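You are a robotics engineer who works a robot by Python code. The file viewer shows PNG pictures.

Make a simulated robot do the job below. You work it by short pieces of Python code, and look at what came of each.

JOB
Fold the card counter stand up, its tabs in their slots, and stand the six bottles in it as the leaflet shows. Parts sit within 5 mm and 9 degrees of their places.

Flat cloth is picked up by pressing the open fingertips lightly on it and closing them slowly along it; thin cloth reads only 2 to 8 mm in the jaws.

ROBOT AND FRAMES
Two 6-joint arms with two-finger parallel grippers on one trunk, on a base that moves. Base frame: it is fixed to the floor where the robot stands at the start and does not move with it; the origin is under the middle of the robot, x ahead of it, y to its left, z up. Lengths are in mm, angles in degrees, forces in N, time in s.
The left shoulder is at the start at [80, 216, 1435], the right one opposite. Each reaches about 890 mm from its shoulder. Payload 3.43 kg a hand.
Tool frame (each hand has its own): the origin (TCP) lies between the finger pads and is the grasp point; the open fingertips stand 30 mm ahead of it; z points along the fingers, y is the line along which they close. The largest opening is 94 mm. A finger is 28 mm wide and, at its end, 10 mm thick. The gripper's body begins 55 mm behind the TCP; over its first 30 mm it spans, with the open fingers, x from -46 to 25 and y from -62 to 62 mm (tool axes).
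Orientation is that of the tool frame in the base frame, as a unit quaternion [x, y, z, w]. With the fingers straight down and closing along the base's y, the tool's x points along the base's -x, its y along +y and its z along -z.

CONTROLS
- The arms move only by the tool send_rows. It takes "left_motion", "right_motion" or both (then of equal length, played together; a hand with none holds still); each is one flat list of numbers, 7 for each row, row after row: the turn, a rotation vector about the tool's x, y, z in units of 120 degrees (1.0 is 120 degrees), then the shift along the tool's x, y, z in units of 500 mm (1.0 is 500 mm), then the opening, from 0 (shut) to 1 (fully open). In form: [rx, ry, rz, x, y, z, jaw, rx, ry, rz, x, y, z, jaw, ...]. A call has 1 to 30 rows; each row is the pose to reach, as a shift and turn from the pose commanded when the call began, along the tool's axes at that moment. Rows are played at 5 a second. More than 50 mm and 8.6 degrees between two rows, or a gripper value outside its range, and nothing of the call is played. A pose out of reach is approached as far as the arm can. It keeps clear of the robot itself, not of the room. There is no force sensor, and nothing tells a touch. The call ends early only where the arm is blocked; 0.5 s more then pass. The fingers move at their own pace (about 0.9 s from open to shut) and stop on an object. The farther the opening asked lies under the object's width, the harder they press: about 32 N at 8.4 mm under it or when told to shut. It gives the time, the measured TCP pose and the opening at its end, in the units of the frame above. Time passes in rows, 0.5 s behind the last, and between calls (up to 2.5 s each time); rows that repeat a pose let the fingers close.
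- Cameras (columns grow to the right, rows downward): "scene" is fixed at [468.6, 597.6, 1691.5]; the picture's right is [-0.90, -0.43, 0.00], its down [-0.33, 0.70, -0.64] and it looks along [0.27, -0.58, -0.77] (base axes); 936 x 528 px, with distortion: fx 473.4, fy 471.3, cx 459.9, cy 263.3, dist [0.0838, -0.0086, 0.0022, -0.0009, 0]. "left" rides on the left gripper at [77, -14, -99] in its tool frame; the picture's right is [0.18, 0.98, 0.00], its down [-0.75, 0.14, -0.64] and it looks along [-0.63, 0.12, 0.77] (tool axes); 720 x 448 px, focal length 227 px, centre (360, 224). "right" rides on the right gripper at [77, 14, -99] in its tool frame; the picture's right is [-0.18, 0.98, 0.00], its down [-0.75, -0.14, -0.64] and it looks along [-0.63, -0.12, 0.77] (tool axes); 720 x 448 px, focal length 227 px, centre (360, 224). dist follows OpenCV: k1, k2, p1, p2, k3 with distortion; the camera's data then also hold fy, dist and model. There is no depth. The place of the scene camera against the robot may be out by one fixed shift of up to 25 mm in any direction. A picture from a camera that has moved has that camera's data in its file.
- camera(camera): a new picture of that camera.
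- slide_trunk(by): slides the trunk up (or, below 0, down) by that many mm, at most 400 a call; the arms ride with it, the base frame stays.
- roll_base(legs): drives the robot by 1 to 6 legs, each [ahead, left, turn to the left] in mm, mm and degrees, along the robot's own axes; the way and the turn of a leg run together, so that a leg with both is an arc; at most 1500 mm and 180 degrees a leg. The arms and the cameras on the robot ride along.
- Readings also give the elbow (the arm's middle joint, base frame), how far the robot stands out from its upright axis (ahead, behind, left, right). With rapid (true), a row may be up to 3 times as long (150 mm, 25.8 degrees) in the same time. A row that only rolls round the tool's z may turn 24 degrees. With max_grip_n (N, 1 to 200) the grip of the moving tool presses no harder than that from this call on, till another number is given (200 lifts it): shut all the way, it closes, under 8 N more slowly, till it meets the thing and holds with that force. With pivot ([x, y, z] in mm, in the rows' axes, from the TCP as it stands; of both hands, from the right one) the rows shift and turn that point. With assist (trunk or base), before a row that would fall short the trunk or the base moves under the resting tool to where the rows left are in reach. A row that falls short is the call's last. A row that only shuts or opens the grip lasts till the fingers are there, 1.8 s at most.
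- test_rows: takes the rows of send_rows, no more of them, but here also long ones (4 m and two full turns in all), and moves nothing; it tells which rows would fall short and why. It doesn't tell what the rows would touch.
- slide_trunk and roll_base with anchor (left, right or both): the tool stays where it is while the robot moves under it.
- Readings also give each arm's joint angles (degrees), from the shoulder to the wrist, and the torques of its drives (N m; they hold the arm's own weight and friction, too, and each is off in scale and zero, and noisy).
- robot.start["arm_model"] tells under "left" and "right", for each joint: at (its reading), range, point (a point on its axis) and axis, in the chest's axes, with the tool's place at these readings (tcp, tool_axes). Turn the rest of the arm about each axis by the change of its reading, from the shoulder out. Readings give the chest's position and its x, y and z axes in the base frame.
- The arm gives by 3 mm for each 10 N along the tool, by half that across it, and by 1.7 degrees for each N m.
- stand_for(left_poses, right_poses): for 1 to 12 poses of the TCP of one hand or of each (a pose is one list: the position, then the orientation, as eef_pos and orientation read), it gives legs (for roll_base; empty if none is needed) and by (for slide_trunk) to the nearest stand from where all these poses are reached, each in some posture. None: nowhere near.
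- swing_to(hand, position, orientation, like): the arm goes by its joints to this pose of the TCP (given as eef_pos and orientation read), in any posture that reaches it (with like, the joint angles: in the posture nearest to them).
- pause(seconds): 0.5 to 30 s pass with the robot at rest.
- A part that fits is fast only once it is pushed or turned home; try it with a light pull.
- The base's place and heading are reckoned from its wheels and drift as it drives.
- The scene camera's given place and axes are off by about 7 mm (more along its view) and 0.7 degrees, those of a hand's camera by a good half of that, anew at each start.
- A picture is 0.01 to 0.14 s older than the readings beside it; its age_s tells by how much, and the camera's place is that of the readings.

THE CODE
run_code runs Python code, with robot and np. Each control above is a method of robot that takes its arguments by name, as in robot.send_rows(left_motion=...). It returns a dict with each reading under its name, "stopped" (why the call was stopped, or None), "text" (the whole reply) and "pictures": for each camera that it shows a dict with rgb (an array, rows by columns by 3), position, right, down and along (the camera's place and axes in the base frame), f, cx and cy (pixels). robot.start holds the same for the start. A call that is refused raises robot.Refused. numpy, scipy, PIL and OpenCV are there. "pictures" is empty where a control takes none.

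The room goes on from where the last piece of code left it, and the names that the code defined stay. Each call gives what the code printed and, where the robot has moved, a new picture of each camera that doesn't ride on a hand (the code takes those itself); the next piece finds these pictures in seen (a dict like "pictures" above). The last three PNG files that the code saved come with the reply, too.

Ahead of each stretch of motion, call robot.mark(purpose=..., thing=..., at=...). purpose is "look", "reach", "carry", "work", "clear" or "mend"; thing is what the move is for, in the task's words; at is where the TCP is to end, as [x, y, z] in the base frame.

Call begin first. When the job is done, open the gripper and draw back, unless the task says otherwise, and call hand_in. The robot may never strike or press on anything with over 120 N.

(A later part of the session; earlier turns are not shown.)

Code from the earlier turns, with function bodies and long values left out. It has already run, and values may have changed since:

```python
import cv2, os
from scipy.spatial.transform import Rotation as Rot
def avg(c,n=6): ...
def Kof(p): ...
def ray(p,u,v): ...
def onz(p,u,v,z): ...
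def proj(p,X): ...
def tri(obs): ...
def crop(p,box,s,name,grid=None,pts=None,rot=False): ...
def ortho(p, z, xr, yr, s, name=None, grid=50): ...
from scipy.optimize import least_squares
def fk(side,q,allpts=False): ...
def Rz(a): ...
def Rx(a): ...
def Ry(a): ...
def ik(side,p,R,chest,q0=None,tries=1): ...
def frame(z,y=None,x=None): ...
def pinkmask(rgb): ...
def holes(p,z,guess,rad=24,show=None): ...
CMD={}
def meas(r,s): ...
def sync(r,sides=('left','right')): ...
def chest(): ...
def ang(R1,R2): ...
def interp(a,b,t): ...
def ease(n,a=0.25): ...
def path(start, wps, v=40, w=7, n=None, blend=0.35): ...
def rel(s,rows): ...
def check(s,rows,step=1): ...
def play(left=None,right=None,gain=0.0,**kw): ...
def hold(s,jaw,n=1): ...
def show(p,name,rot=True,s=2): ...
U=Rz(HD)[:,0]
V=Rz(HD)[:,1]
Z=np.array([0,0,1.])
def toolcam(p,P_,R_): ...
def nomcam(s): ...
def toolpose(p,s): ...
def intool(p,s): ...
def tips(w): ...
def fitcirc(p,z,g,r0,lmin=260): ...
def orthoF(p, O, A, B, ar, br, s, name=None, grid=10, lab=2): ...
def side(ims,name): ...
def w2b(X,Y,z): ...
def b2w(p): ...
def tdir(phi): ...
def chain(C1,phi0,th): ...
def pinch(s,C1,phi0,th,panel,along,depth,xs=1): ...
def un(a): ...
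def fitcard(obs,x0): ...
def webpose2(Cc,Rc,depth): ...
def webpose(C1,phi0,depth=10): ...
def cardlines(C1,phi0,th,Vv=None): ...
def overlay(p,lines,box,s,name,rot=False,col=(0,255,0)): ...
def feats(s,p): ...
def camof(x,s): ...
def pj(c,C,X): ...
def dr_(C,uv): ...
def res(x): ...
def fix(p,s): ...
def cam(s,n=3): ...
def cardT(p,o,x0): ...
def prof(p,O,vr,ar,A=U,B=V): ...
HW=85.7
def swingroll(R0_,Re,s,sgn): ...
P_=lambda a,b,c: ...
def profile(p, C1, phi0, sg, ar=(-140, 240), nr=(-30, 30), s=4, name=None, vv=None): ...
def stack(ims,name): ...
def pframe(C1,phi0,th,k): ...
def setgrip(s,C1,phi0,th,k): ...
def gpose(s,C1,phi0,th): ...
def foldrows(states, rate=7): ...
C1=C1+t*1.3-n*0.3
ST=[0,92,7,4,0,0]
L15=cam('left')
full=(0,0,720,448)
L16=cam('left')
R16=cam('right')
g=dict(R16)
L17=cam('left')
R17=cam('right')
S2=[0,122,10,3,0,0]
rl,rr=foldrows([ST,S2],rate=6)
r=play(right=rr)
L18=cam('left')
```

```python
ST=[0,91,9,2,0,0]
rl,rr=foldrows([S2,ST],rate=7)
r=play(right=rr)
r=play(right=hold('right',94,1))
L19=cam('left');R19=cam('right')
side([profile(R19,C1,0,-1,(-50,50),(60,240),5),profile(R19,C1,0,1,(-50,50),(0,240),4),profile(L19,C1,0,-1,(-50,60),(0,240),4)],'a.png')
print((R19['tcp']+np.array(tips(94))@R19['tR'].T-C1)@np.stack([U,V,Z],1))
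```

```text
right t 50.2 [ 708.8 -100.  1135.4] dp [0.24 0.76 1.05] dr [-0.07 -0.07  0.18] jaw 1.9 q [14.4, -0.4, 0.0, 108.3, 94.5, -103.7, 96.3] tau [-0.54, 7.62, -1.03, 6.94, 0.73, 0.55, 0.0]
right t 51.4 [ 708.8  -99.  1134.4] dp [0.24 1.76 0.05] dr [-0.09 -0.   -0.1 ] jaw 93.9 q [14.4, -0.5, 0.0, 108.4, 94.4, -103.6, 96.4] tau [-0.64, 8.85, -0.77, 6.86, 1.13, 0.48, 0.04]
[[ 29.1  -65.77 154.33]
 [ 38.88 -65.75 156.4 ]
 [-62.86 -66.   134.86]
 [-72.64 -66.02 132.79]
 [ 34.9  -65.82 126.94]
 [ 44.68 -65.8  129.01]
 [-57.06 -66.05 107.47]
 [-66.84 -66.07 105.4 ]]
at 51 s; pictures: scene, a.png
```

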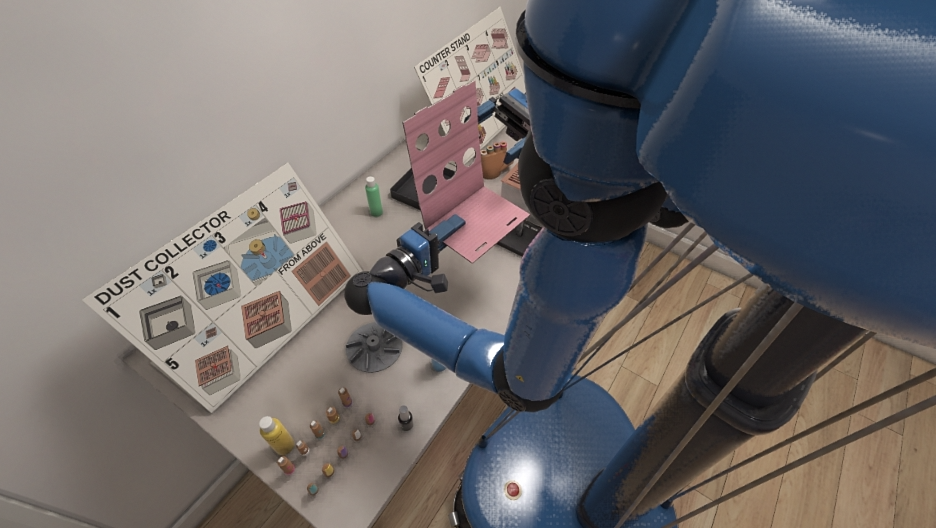

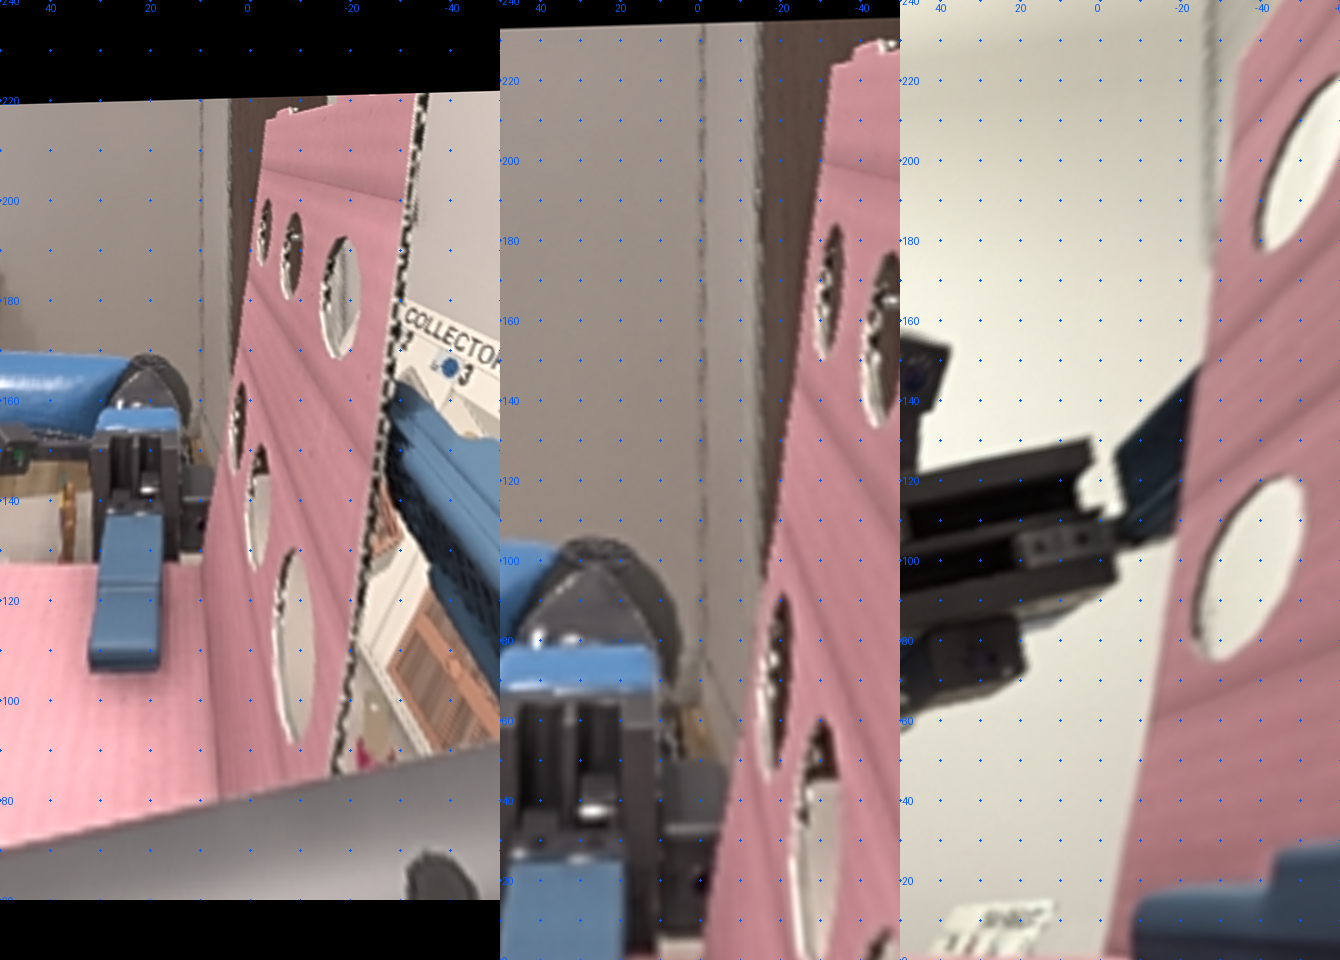

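```python
def edgeang(p,sg,zr,ur=(-60,60)):
    s=4; im=np.array(orthoF(p,C1+V*sg*HW,Z,-U,zr,(-ur[1],-ur[0]),s,grid=0)).astype(float)
    m=(im[...,0]-im[...,1])/(im[...,0]+im[...,1]+1); m=cv2.GaussianBlur(m,(0,0),1.5); pts=[]
    for i in range(m.shape[0]):
        k=np.nonzero(m[i]>0.11)[0]
        if len(k)==0: continue
        k=k[0]
        if k<8: continue
        pts.append([ur[0]+k/s,zr[1]-i/s])
    return np.array(pts)
def lineang(P,a,b):
    q=P[(P[:,1]>a)&(P[:,1]<b)]; f=least_squares(lambda x:x[0]*q[:,1]+x[1]-q[:,0],[0,0],loss='cauchy',f_scale=.3).x
    return round(90-np.degrees(np.arctan(f[0])),1)
for nm,p in (('L15',L15),('L16',L16),('L17',L17),('L19',L19)):
    P=edgeang(p,-1,(5,225)); print(nm,[lineang(P,a,b) for a,b in ((8,56),(63,110),(116,146),(152,198),(203,220))])
for nm,p in (('R16',R16),('R17',R17),('R19',R19)):
    P=edgeang(p,1,(5,225),(-4,60)); print(nm,[lineang(P,a,b) for a,b in ((38,56),(63,110),(116,146),(152,198),(203,220))])
```

```text
L15 [np.float64(90.6), np.float64(100.2), np.float64(101.5), np.float64(103.6), np.float64(105.1)]
L16 [np.float64(79.7), np.float64(85.1), np.float64(89.3), np.float64(89.1), np.float64(90.0)]
L17 [np.float64(75.9), np.float64(81.7), np.float64(86.4), np.float64(84.8), np.float64(85.7)]
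L19 [np.float64(78.9), np.float64(81.3), np.float64(83.0), np.float64(83.1), np.float64(84.6)]
R16 [np.float64(72.6), np.float64(95.9), np.float64(89.6), np.float64(89.9), np.float64(90.2)]
R17 [np.float64(79.2), np.float64(83.2), np.float64(86.0), np.float64(90.6), np.float64(96.1)]
R19 [np.float64(74.1), np.float64(85.2), np.float64(81.9), np.float64(86.2), np.float64(91.4)]
at 51 s; pictures: none, as the robot has not moved
```

```python
S3=[0,74,2,1,0,0]
rl,rr=foldrows([ST,S3],rate=7)
for x in rr: x[2]=94
r=play(right=rr)
L20=cam('left');R20=cam('right')
side([profile(R20,C1,0,-1,(-20,120),(60,240),4),profile(L20,C1,0,-1,(-20,160),(0,240),4)],'a.png')
P=edgeang(L20,-1,(5,225),(-20,160)); print([lineang(P,a,b) for a,b in ((8,50),(60,100),(110,135),(145,180))])
print((R20['tcp']+np.array(tips(94))@R20['tR'].T-C1)@np.stack([U,V,Z],1))
```

```text
right t 53.0 [ 754.  -114.5 1131.3] dp [-0.24  0.4   0.44] dr [ 0.01 -0.12  0.18] jaw 93.9 q [12.8, 6.7, 0.0, 99.2, 93.6, -102.2, 119.2] tau [-0.12, 11.35, -0.79, 7.39, 1.19, 0.5, 0.08]
[np.float64(79.1), np.float64(90.8), np.float64(81.1), np.float64(84.0)]
[[ 83.1  -65.75 131.54]
 [ 92.85 -65.73 129.31]
 [ -8.53 -65.86 152.49]
 [-18.28 -65.87 154.72]
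 [ 76.86 -65.65 104.24]
 [ 86.61 -65.64 102.02]
 [-14.77 -65.76 125.19]
 [-24.52 -65.77 127.42]]
at 53 s; pictures: scene, a.png
```

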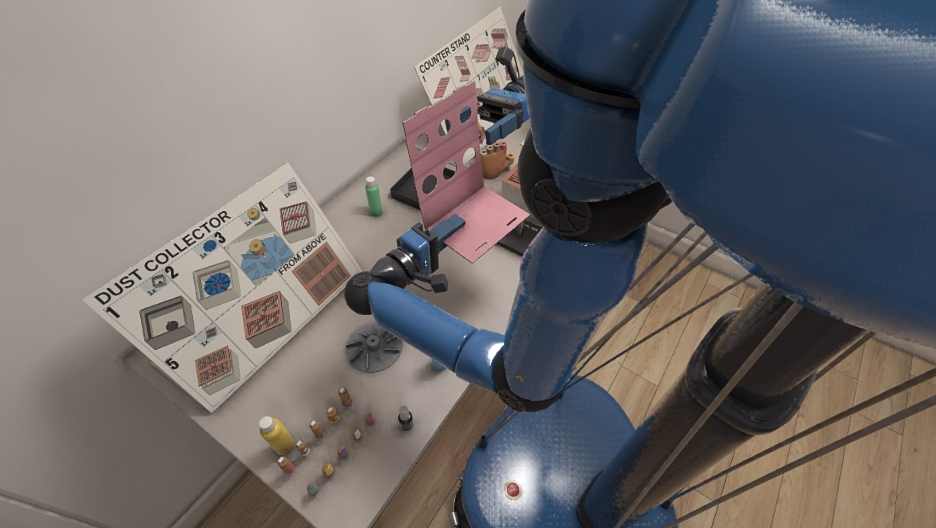

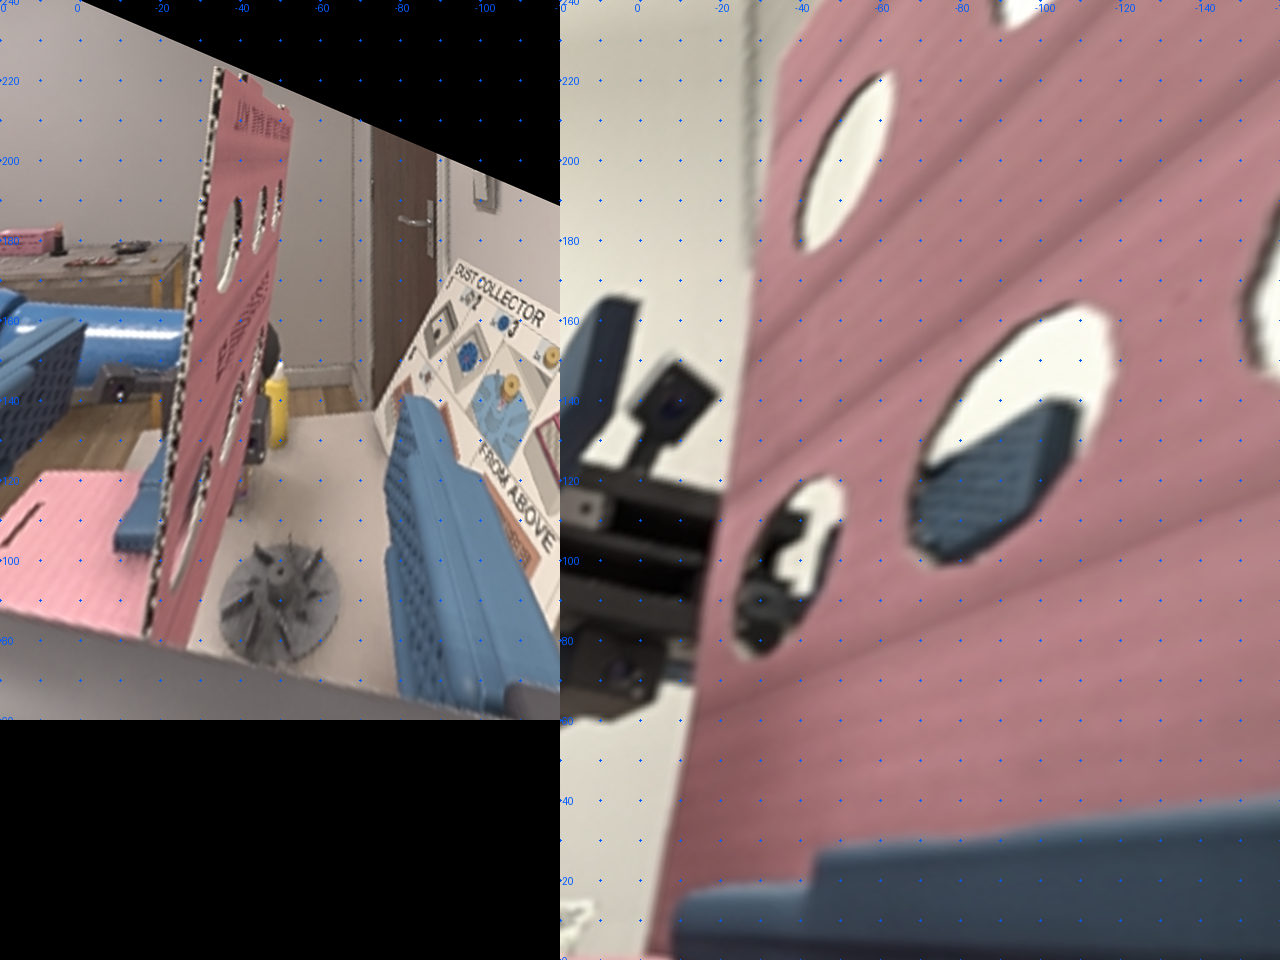

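```python
S4=[0,79,2.4,1.7,0,0]
pg=gpose('right',C1,0,S4[1:])
rr=path(CMD['right'],[[pg[0],pg[1],30]],n=3)+[[pg[0],pg[1],0]]*3
r=play(right=rr)
assert r['right_gripper_width']<3
S5=[0,61,135,0,0,0]
rl,ra=foldrows([S4,[0,133,9,2,0,0]],rate=7.5)
rl,rb=foldrows([[0,133,9,2,0,0],[0,112,48,2,0,0],S5],rate=7)
check('right',ra+rb)
robot.mark(purpose='work',thing='card counter stand',at=list(rb[-1][0]))
r=play(right=ra)
L21=cam('left',2)
r=play(right=rb)
L22=cam('left');R22=cam('right')
print(r['left_joint torques'])
overlay(L22,cardlines(C1,S5[0],S5[1:]),full,2,'a.png',True)
side([profile(L21,C1,0,-1,(-140,40),(-20,140),4),profile(L22,C1,0,-1,(-140,60),(-20,140),4)],'b.png')
overlay(R22,cardlines(C1,S5[0],S5[1:]),full,2,'c.png',True)
```

```text
right t 54.7 [ 741.8 -109.8 1132.2] dp [-1.02  1.57 -1.29] dr [-0.27  0.16 -0.02] jaw 1.9 q [13.1, 4.8, 0.0, 102.1, 93.6, -102.5, 114.2] tau [-0.68, 11.29, -1.01, 6.7, 1.06, 0.51, 0.04]
right n 30 err 0.0 jump 9 min [  13.  -14.    0.   96.   90. -109.  -15.] max [  19.    4.    0.  114.   95. -103.  112.] end [  16.   -5.    0.   96.   90. -106.  -15.]
right t 57.1 [ 628.3  -74.3 1091.2] dp [ 0.27  1.53 -0.5 ] dr [-0.35 -0.11 -0.14] jaw 1.9 q [18.8, -14.1, 0.0, 113.9, 93.0, -108.2, 46.1] tau [-1.31, 3.8, -1.17, 6.85, 1.15, -0.18, 0.09]
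right t 61.3 [ 683.   -91.9 1036.4] dp [-0.36  1.06 -0.65] dr [ 0.16 -0.13  0.15] jaw 2.0 q [15.6, -5.1, 0.0, 95.6, 90.3, -105.5, -15.6] tau [0.1, 8.22, -1.05, 6.91, 0.49, 0.85, 0.04]
[-1.22, 6.36, -0.17, 7.63, 1.82, -1.07, -0.02]
at 61 s; pictures: scene, a.png, b.png, c.png
```

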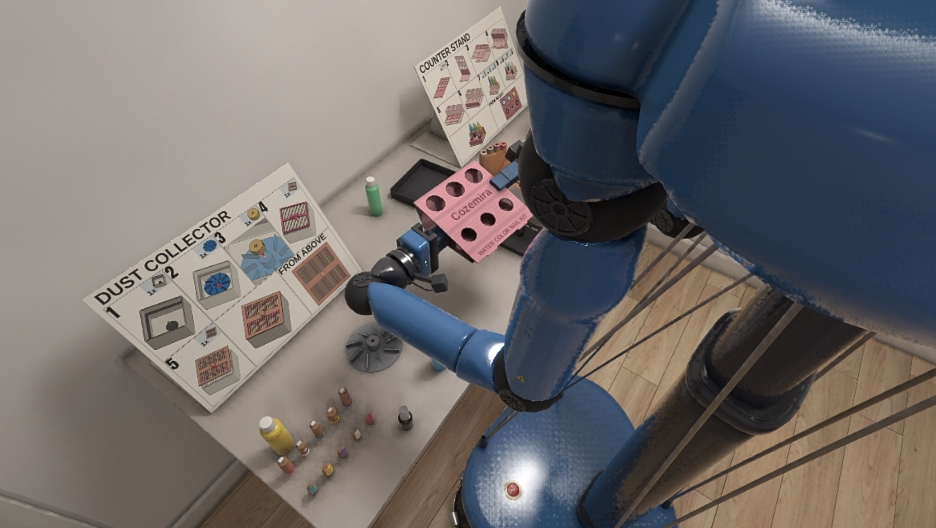

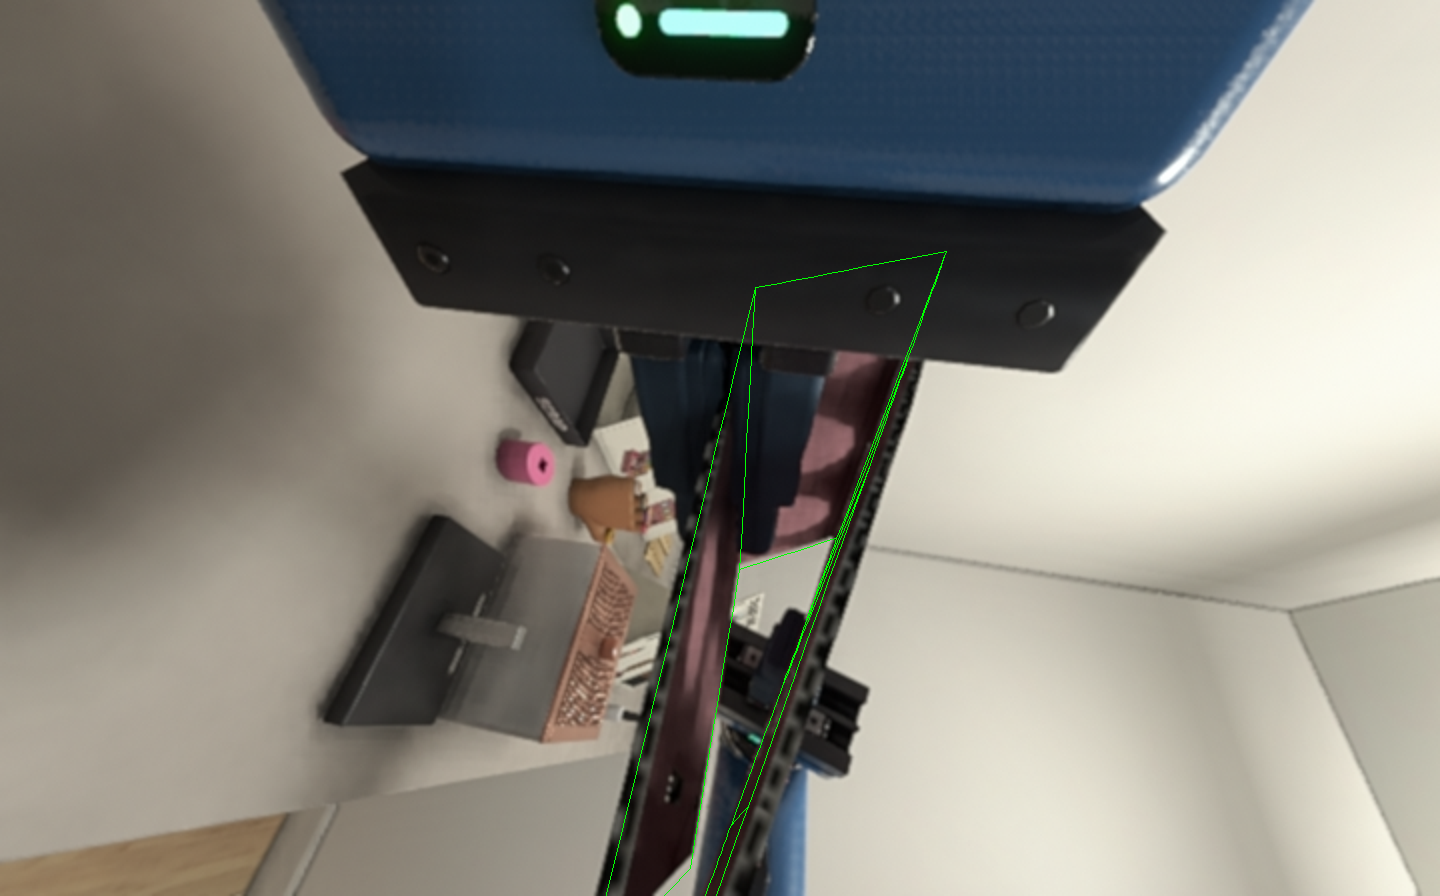

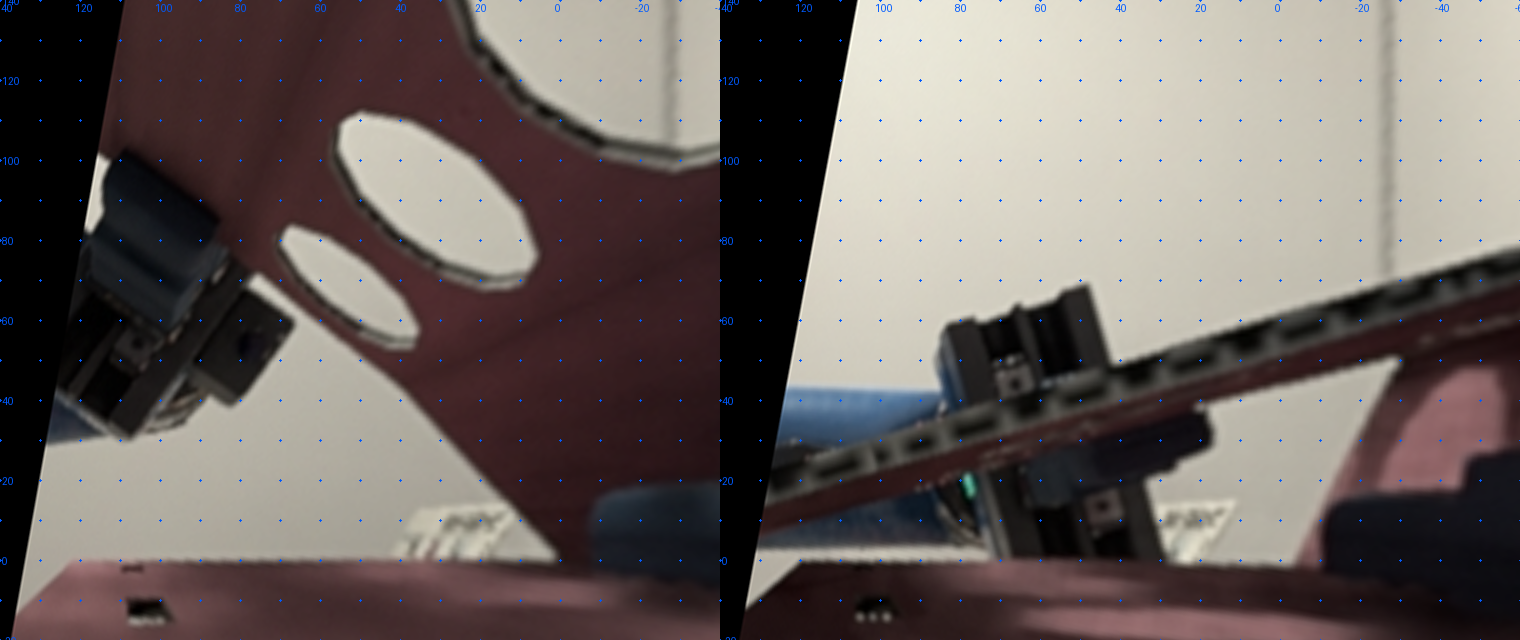

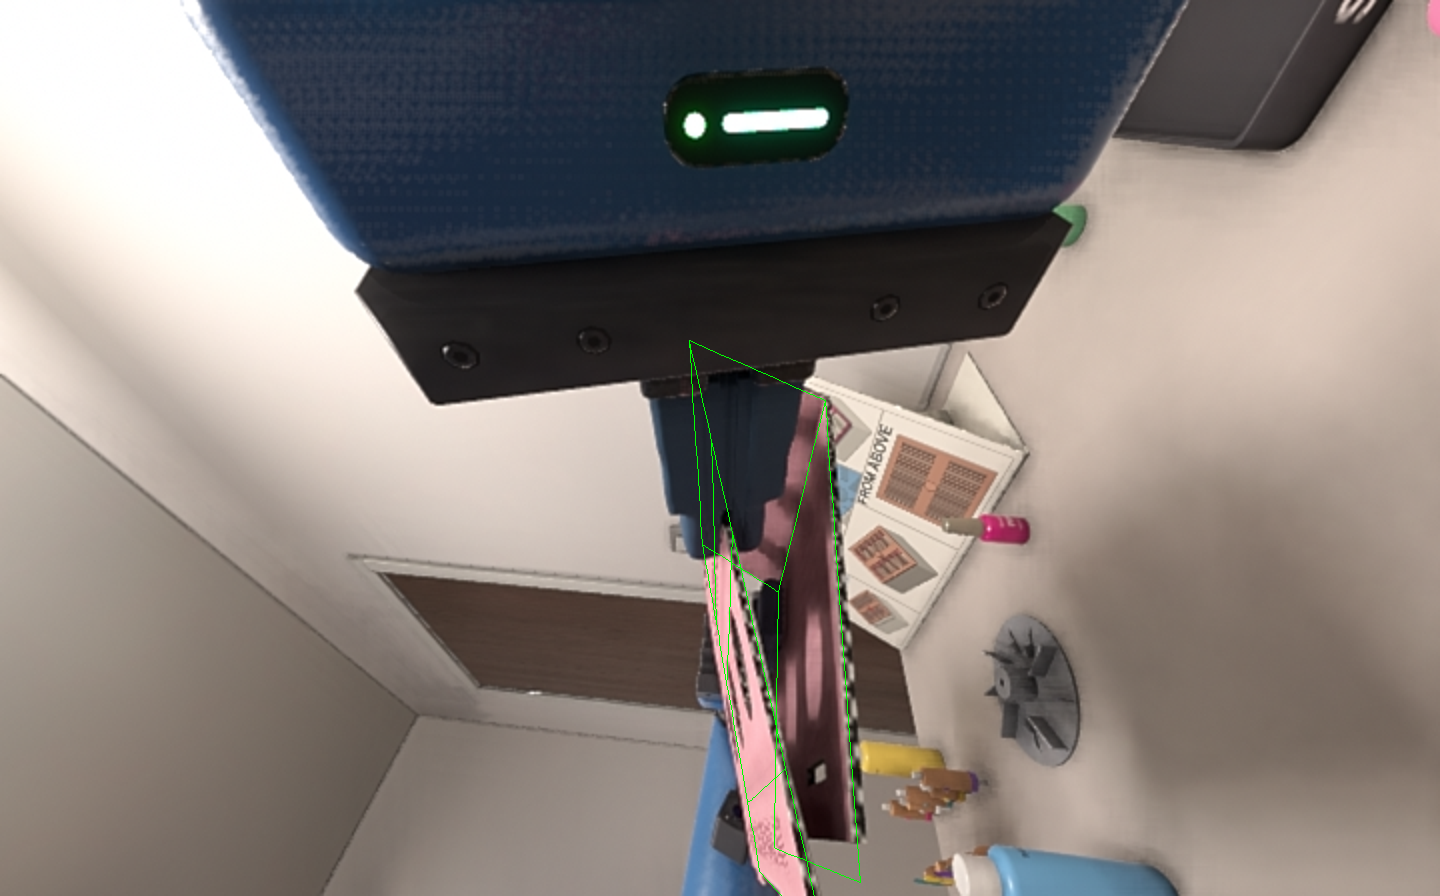

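```python
S6=[0,85,89,1,0,0]
rl,rr=foldrows([S5,S6],rate=6)
r=play(right=rr)
r=play(right=hold('right',80,1))
L23=cam('left');R23=cam('right')
overlay(L23,cardlines(C1,S6[0],S6[1:]),full,2,'a.png',True)
side([profile(L23,C1,0,-1,(-140,40),(-20,120),4),profile(L23,C1,0,1,(-140,40),(-20,120),4)],'b.png')
overlay(R23,cardlines(C1,S6[0],S6[1:]),full,2,'c.png',True)
```

```text
right t 63.6 [ 658.7  -83.6 1070.3] dp [ 0.38  1.61 -1.09] dr [-0.23 -0.21 -0.37] jaw 1.9 q [17.0, -9.6, 0.0, 106.1, 91.9, -106.5, 11.5] tau [-0.89, 6.01, -0.63, 6.96, 1.28, 0.32, 0.13]
right t 64.7 [ 659.2  -83.7 1070.2] dp [ 0.88  1.51 -1.19] dr [-0.13 -0.14 -0.31] jaw 80.5 q [16.9, -9.5, 0.0, 106.1, 91.9, -106.4, 11.6] tau [-0.25, 6.33, -1.18, 6.63, 1.09, 0.3, 0.1]
at 65 s; pictures: scene, a.png, b.png, c.png
```

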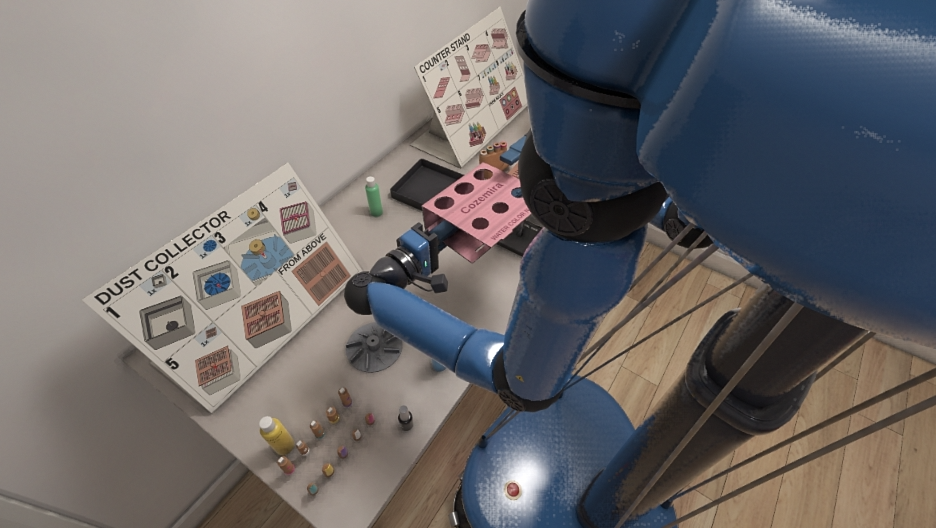

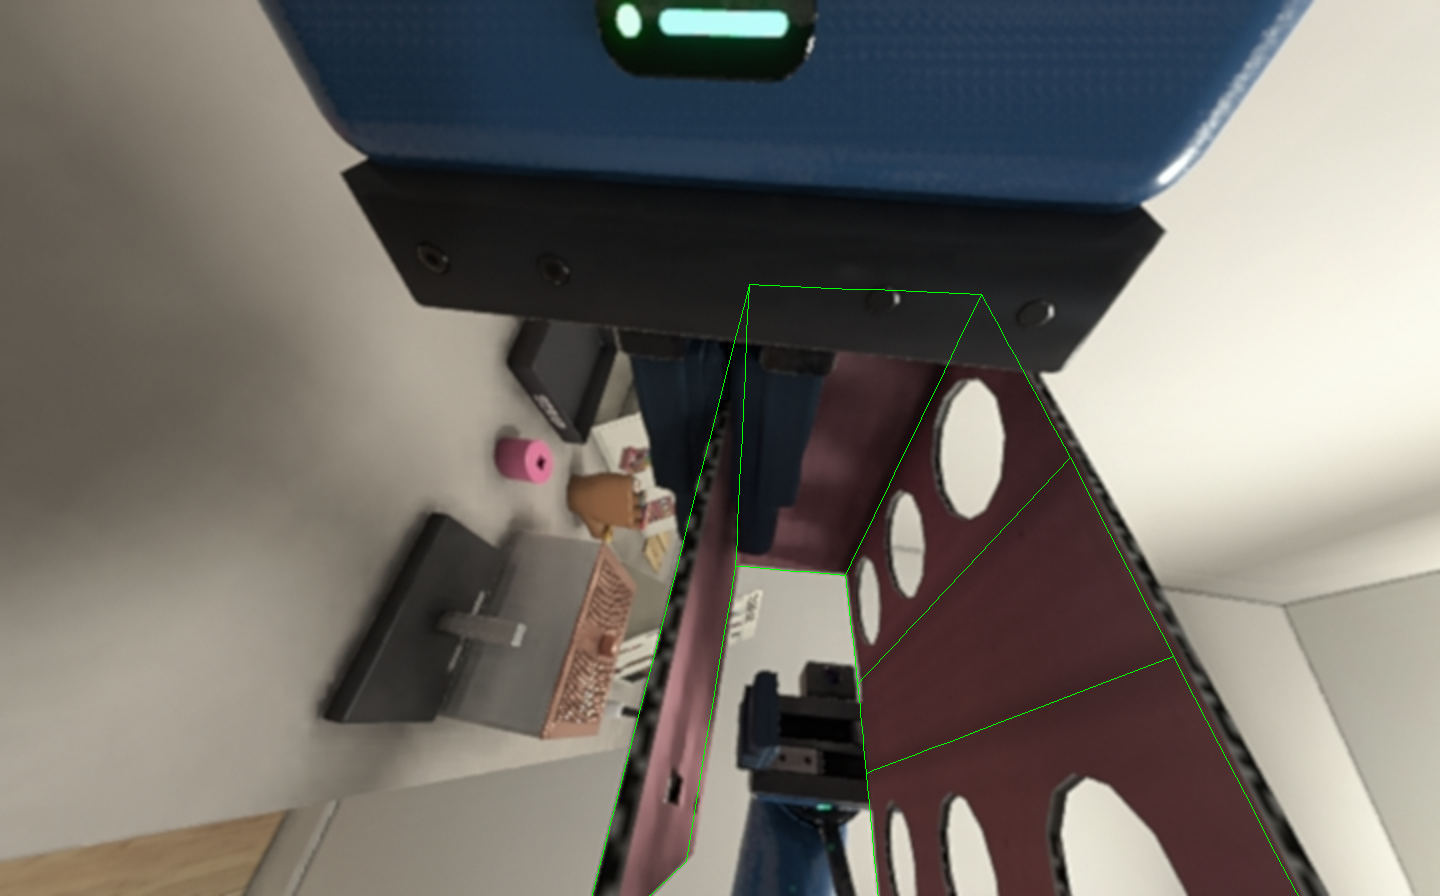

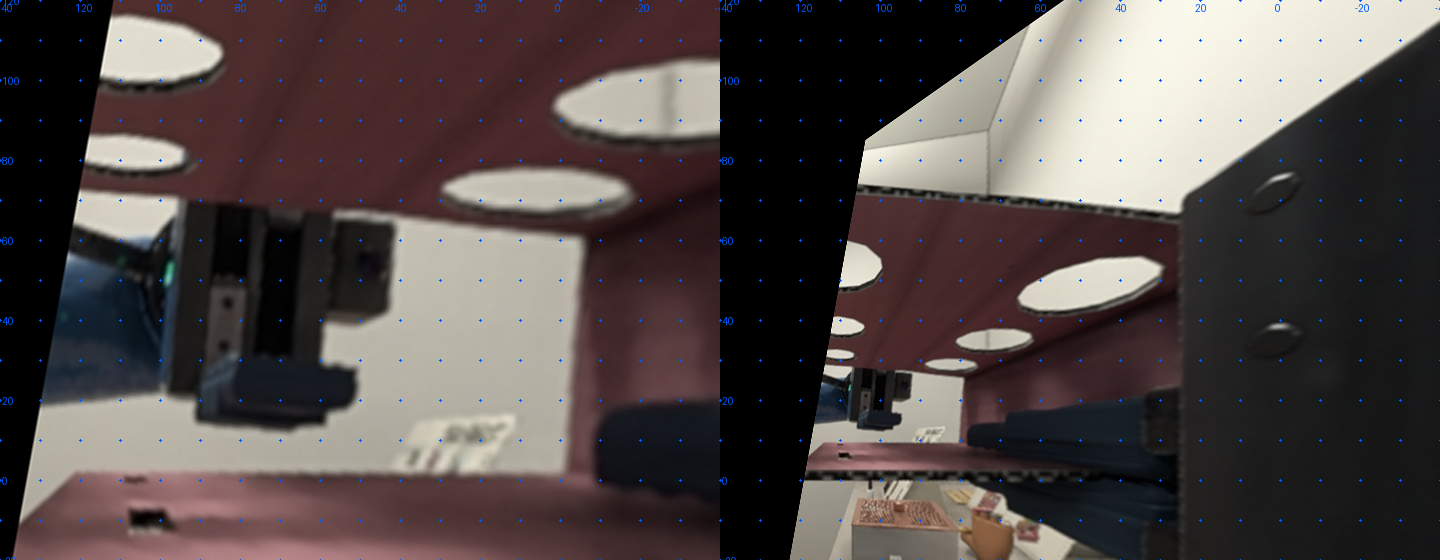

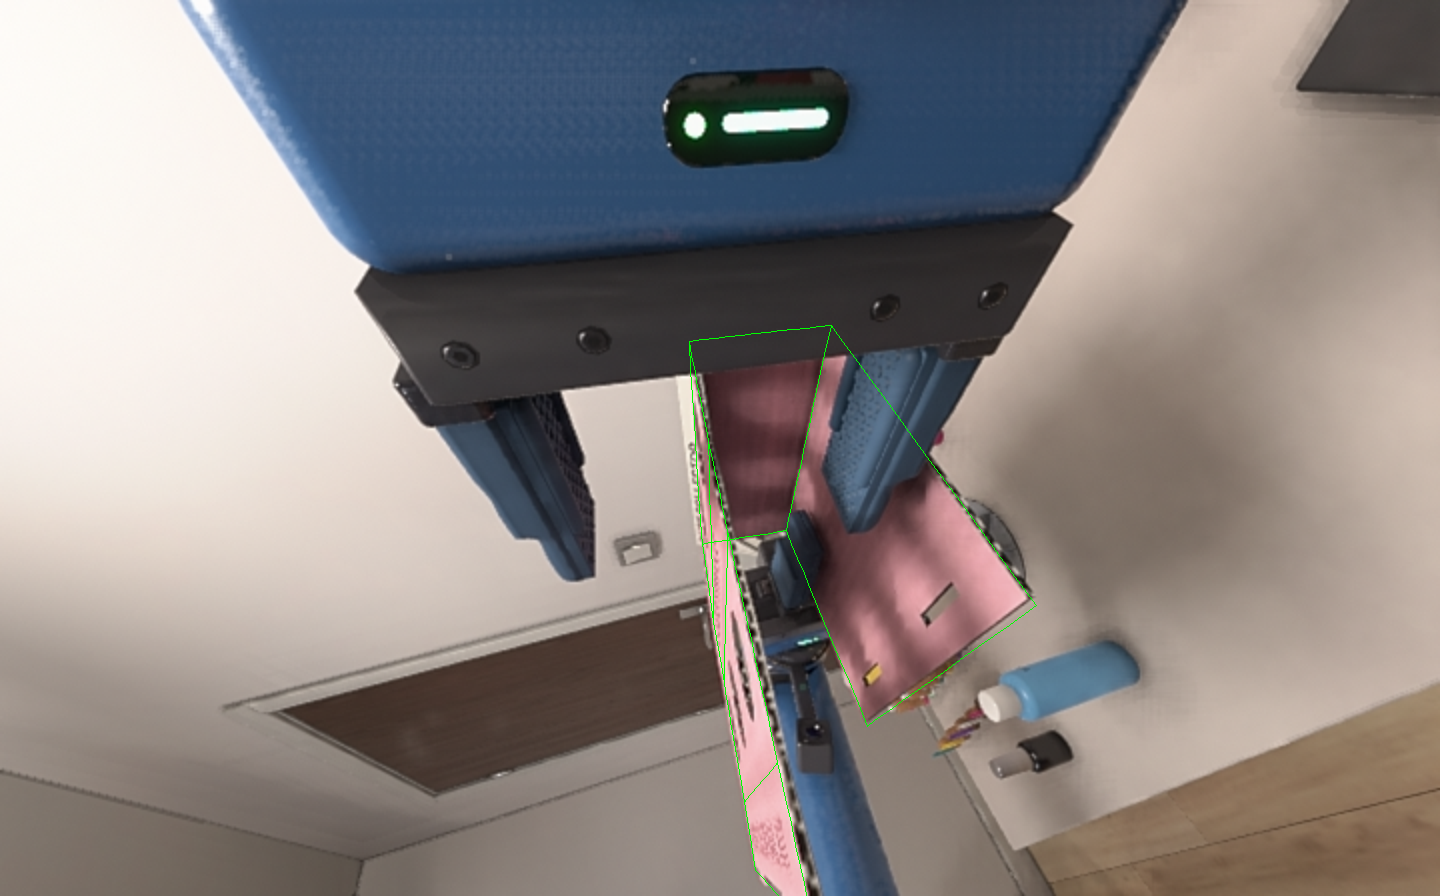

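```python
S6=[0,85.3,89,0.7,0.3,0.5]
pr,Rr=pinch('right',C1,0,S6[1:],4,28,20.5,1); pr=pr+Z*0.5-V*0.5
rr=path(CMD['right'],[[pr,Rr,20]],v=18,n=4)+[[pr,Rr,0]]*3
robot.mark(purpose='reach',thing='card counter stand',at=list(pr))
r=play(right=rr)
R24=cam('right');L24=cam('left')
Bw=np.stack([U,V,Z],1)
print((R24['tcp']-C1)@Bw,(pr-C1)@Bw)
S24=avg('scene');crop(S24,(400,140,540,280),8,'a.png',10)
overlay(R24,cardlines(C1,S6[0],S6[1:]),(200,0,500,300),4,'b.png',True)
side([profile(L24,C1,0,-1,(-140,40),(-20,120),5)],'c.png')
```

```text
right t 67.0 [ 614.8  -70.5 1074.8] dp [-0.01  1.24  0.07] dr [-0.03  0.14  0.04] jaw 2.7 q [20.0, -16.2, 0.0, 112.6, 92.2, -109.8, 11.5] tau [-0.47, 3.65, -0.78, 6.8, 1.03, 0.28, 0.1]
[-112.66  -95.9    72.47] [-111.55  -95.7    71.51]
at 67 s; pictures: scene, a.png, b.png, c.png
```

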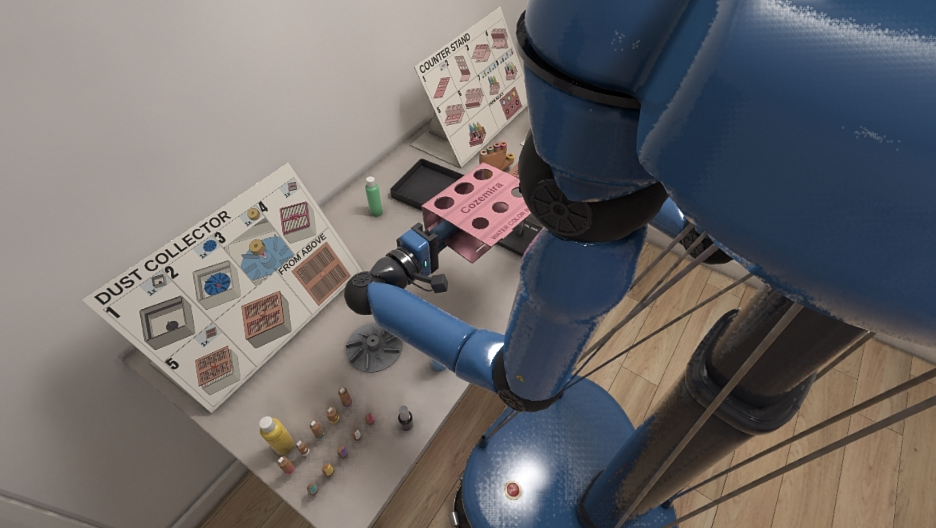

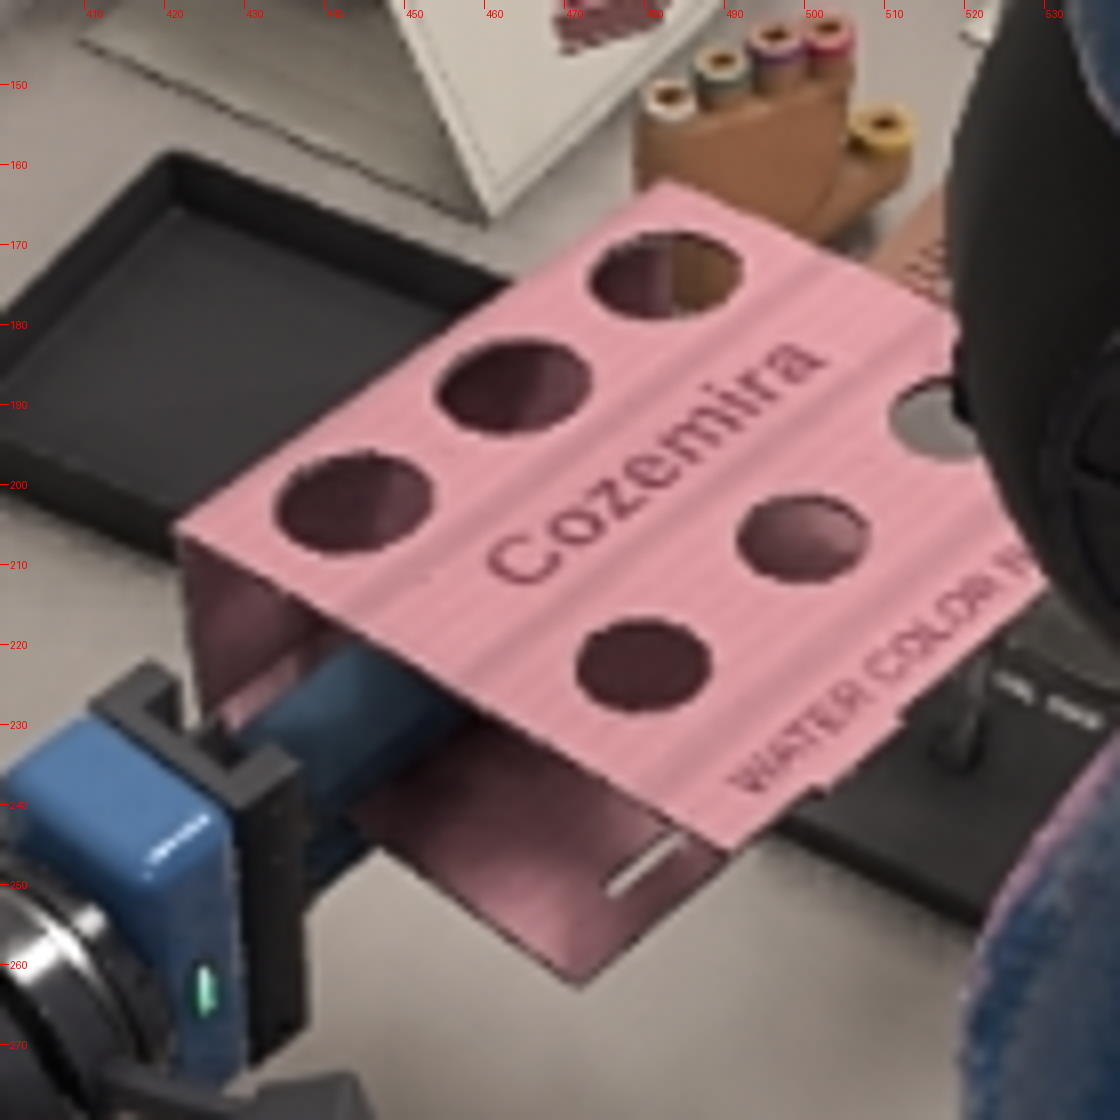

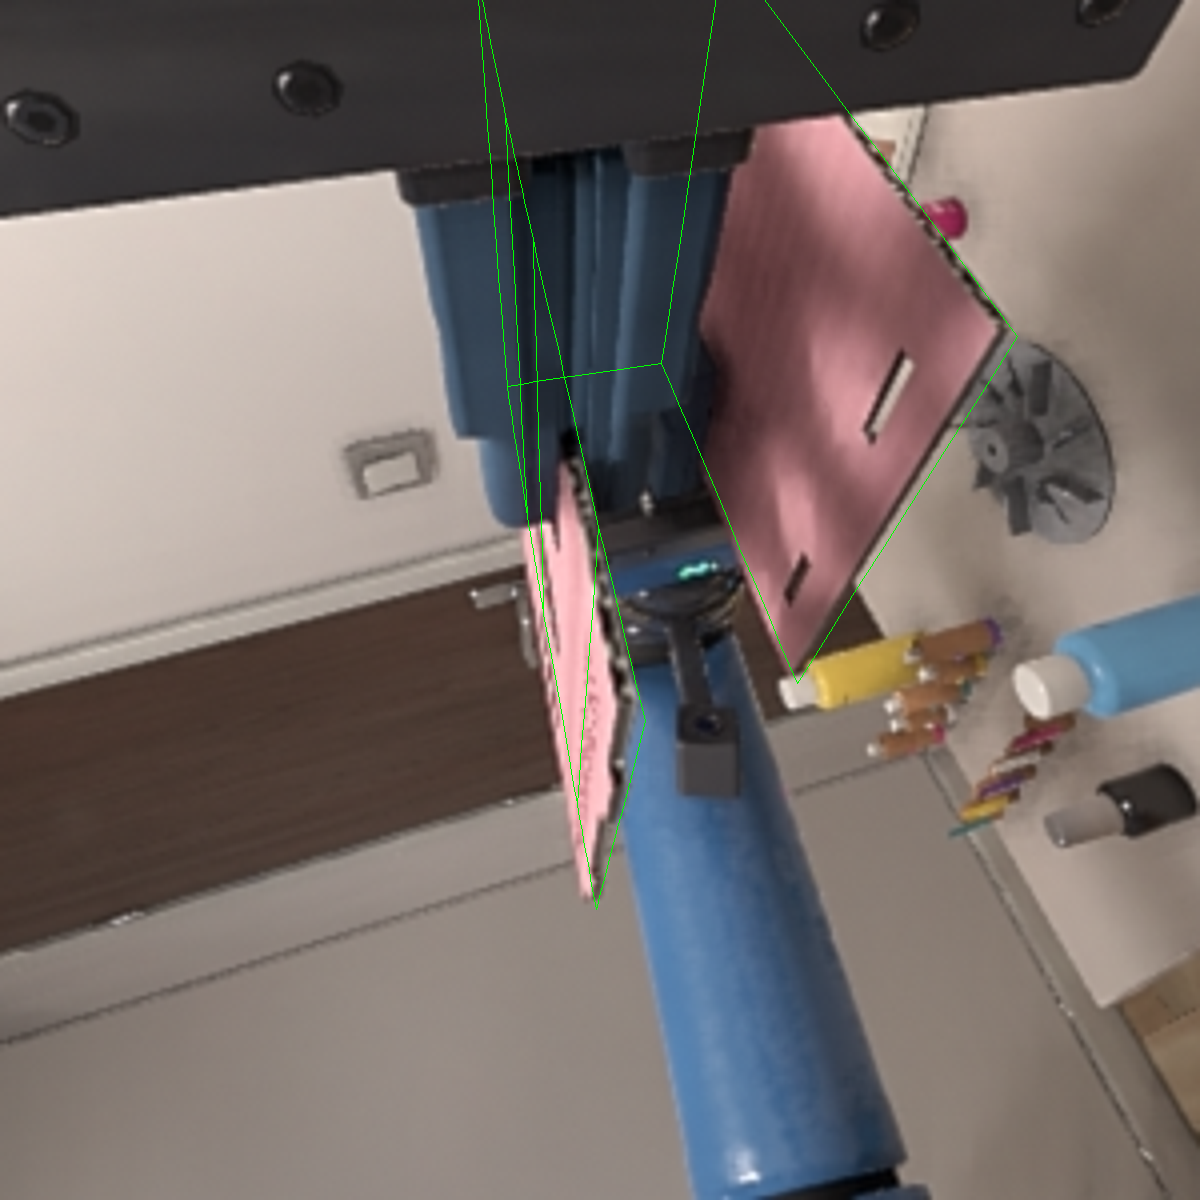

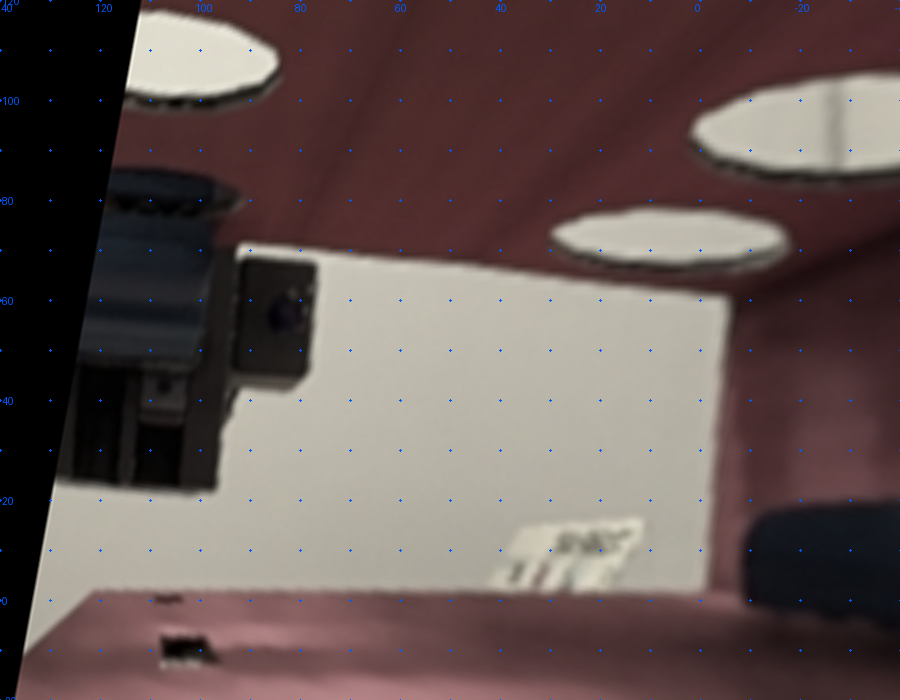

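```python
def toolview(p,zz,xr,yr,s=8):
    # plane z=zz of the tool; picture right = +x, up = -y
    R=p['tR']; return orthoF(p,p['tcp']+R[:,2]*zz,-R[:,1],-R[:,0],(-yr[1],-yr[0]),(-xr[1],-xr[0]),s,grid=5)
stack([toolview(R24,9.5,(0,80),(-12,12),14),toolview(R24,9.5+171.4,(0,80),(-12,12),14),toolview(R24,9.5+40,(0,80),(-12,12),14)],'a.png')
print(robot.camera(camera='right').keys())
```

```text
dict_keys(['stopped', 'text', 'taken', 'pictures'])
at 67 s; pictures: a.png
```

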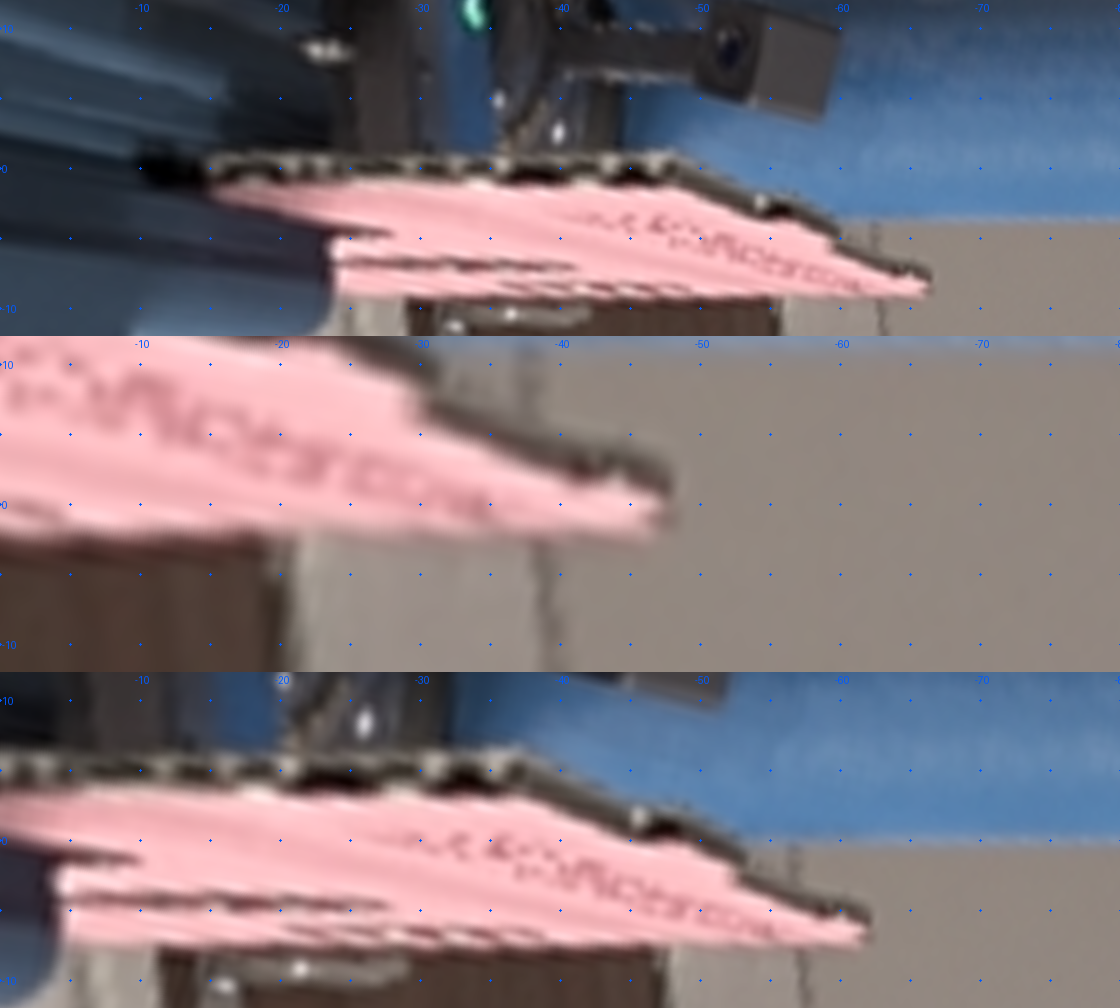

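```python
Ls=[L15,L16,L17,L19,L20,L23,L24]
d=np.array([(p['tcp']-CMD['left'][0])@Bw for p in Ls]); print(d.mean(0),d.std(0),np.mean([np.degrees(Rot.from_matrix(p['tR']@CMD['left'][1].T).as_rotvec())@Bw for p in Ls],0))
print((CMD['left'][0]-C1)@Bw,(L24['tcp']-C1)@Bw,(L23['tcp']-C1)@Bw)
```

```text
[-1.    0.19 -0.6 ] [0.57 0.14 0.6 ] [ 0.08  0.03 -0.18]
[-33.31  55.7    0.8 ] [-34.62  55.89   1.01] [-34.52  55.93   1.1 ]
at 67 s; pictures: none, as the robot has not moved
```

```python
CMD['left'][0]=CMD['left'][0]+Bw@[-1,.2,-.6]; CMD['right'][0]=CMD['right'][0]+Bw@[-.6,.7,.3]
C1=C1+3.0*U+0.2*Z
p0,R0_,_=CMD['left']
pl,Rl=pinch('left',C1,0,S6[1:],2,18.5,-14,1)
rl=hold('left',22,2)+path([p0,R0_,22],[[p0+V*80,R0_,22,32],[pl+V*6,Rl,26,32],[pl,Rl,26,20]],blend=0.2)
check('left',rl)
robot.mark(purpose='reach',thing='card counter stand',at=list(pinch('left',C1,0,S6[1:],2,18.5,58,1)[0]))
r=play(left=rl)
L25=cam('left');R25=cam('right')
overlay(L25,cardlines(C1,S6[0],S6[1:]),full,2,'a.png',True)
stack([profile(L25,C1,0,1,(-140,40),(-20,90),6),profile(L25,C1,0,-1,(-140,40),(-20,90),6)],'b.png')
print((L25['tcp']-CMD['left'][0])@Bw,r['right_gripper_width'])
```

```text
left n 9 err 0.0 jump 8 min [   8.   -5.    0.   87.   88. -111.   -6.] max [ 21.   1.   0.  95.  92. -98.  11.] end [  19.    1.    0.   95.   92. -109.   11.]
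left t 69.9 [ 778.4  112.4 1065.6] dp [ 0.36 -1.28  0.04] dr [-0.01  0.21 -0.07] jaw 26.4 q [18.5, 0.8, 0.0, 94.5, 91.8, -108.6, 11.5] tau [-0.51, 8.62, -0.15, 6.84, 1.29, 0.06, 0.07]
[2.07 0.66 0.29] 2.7
at 70 s; pictures: scene, a.png, b.png
```

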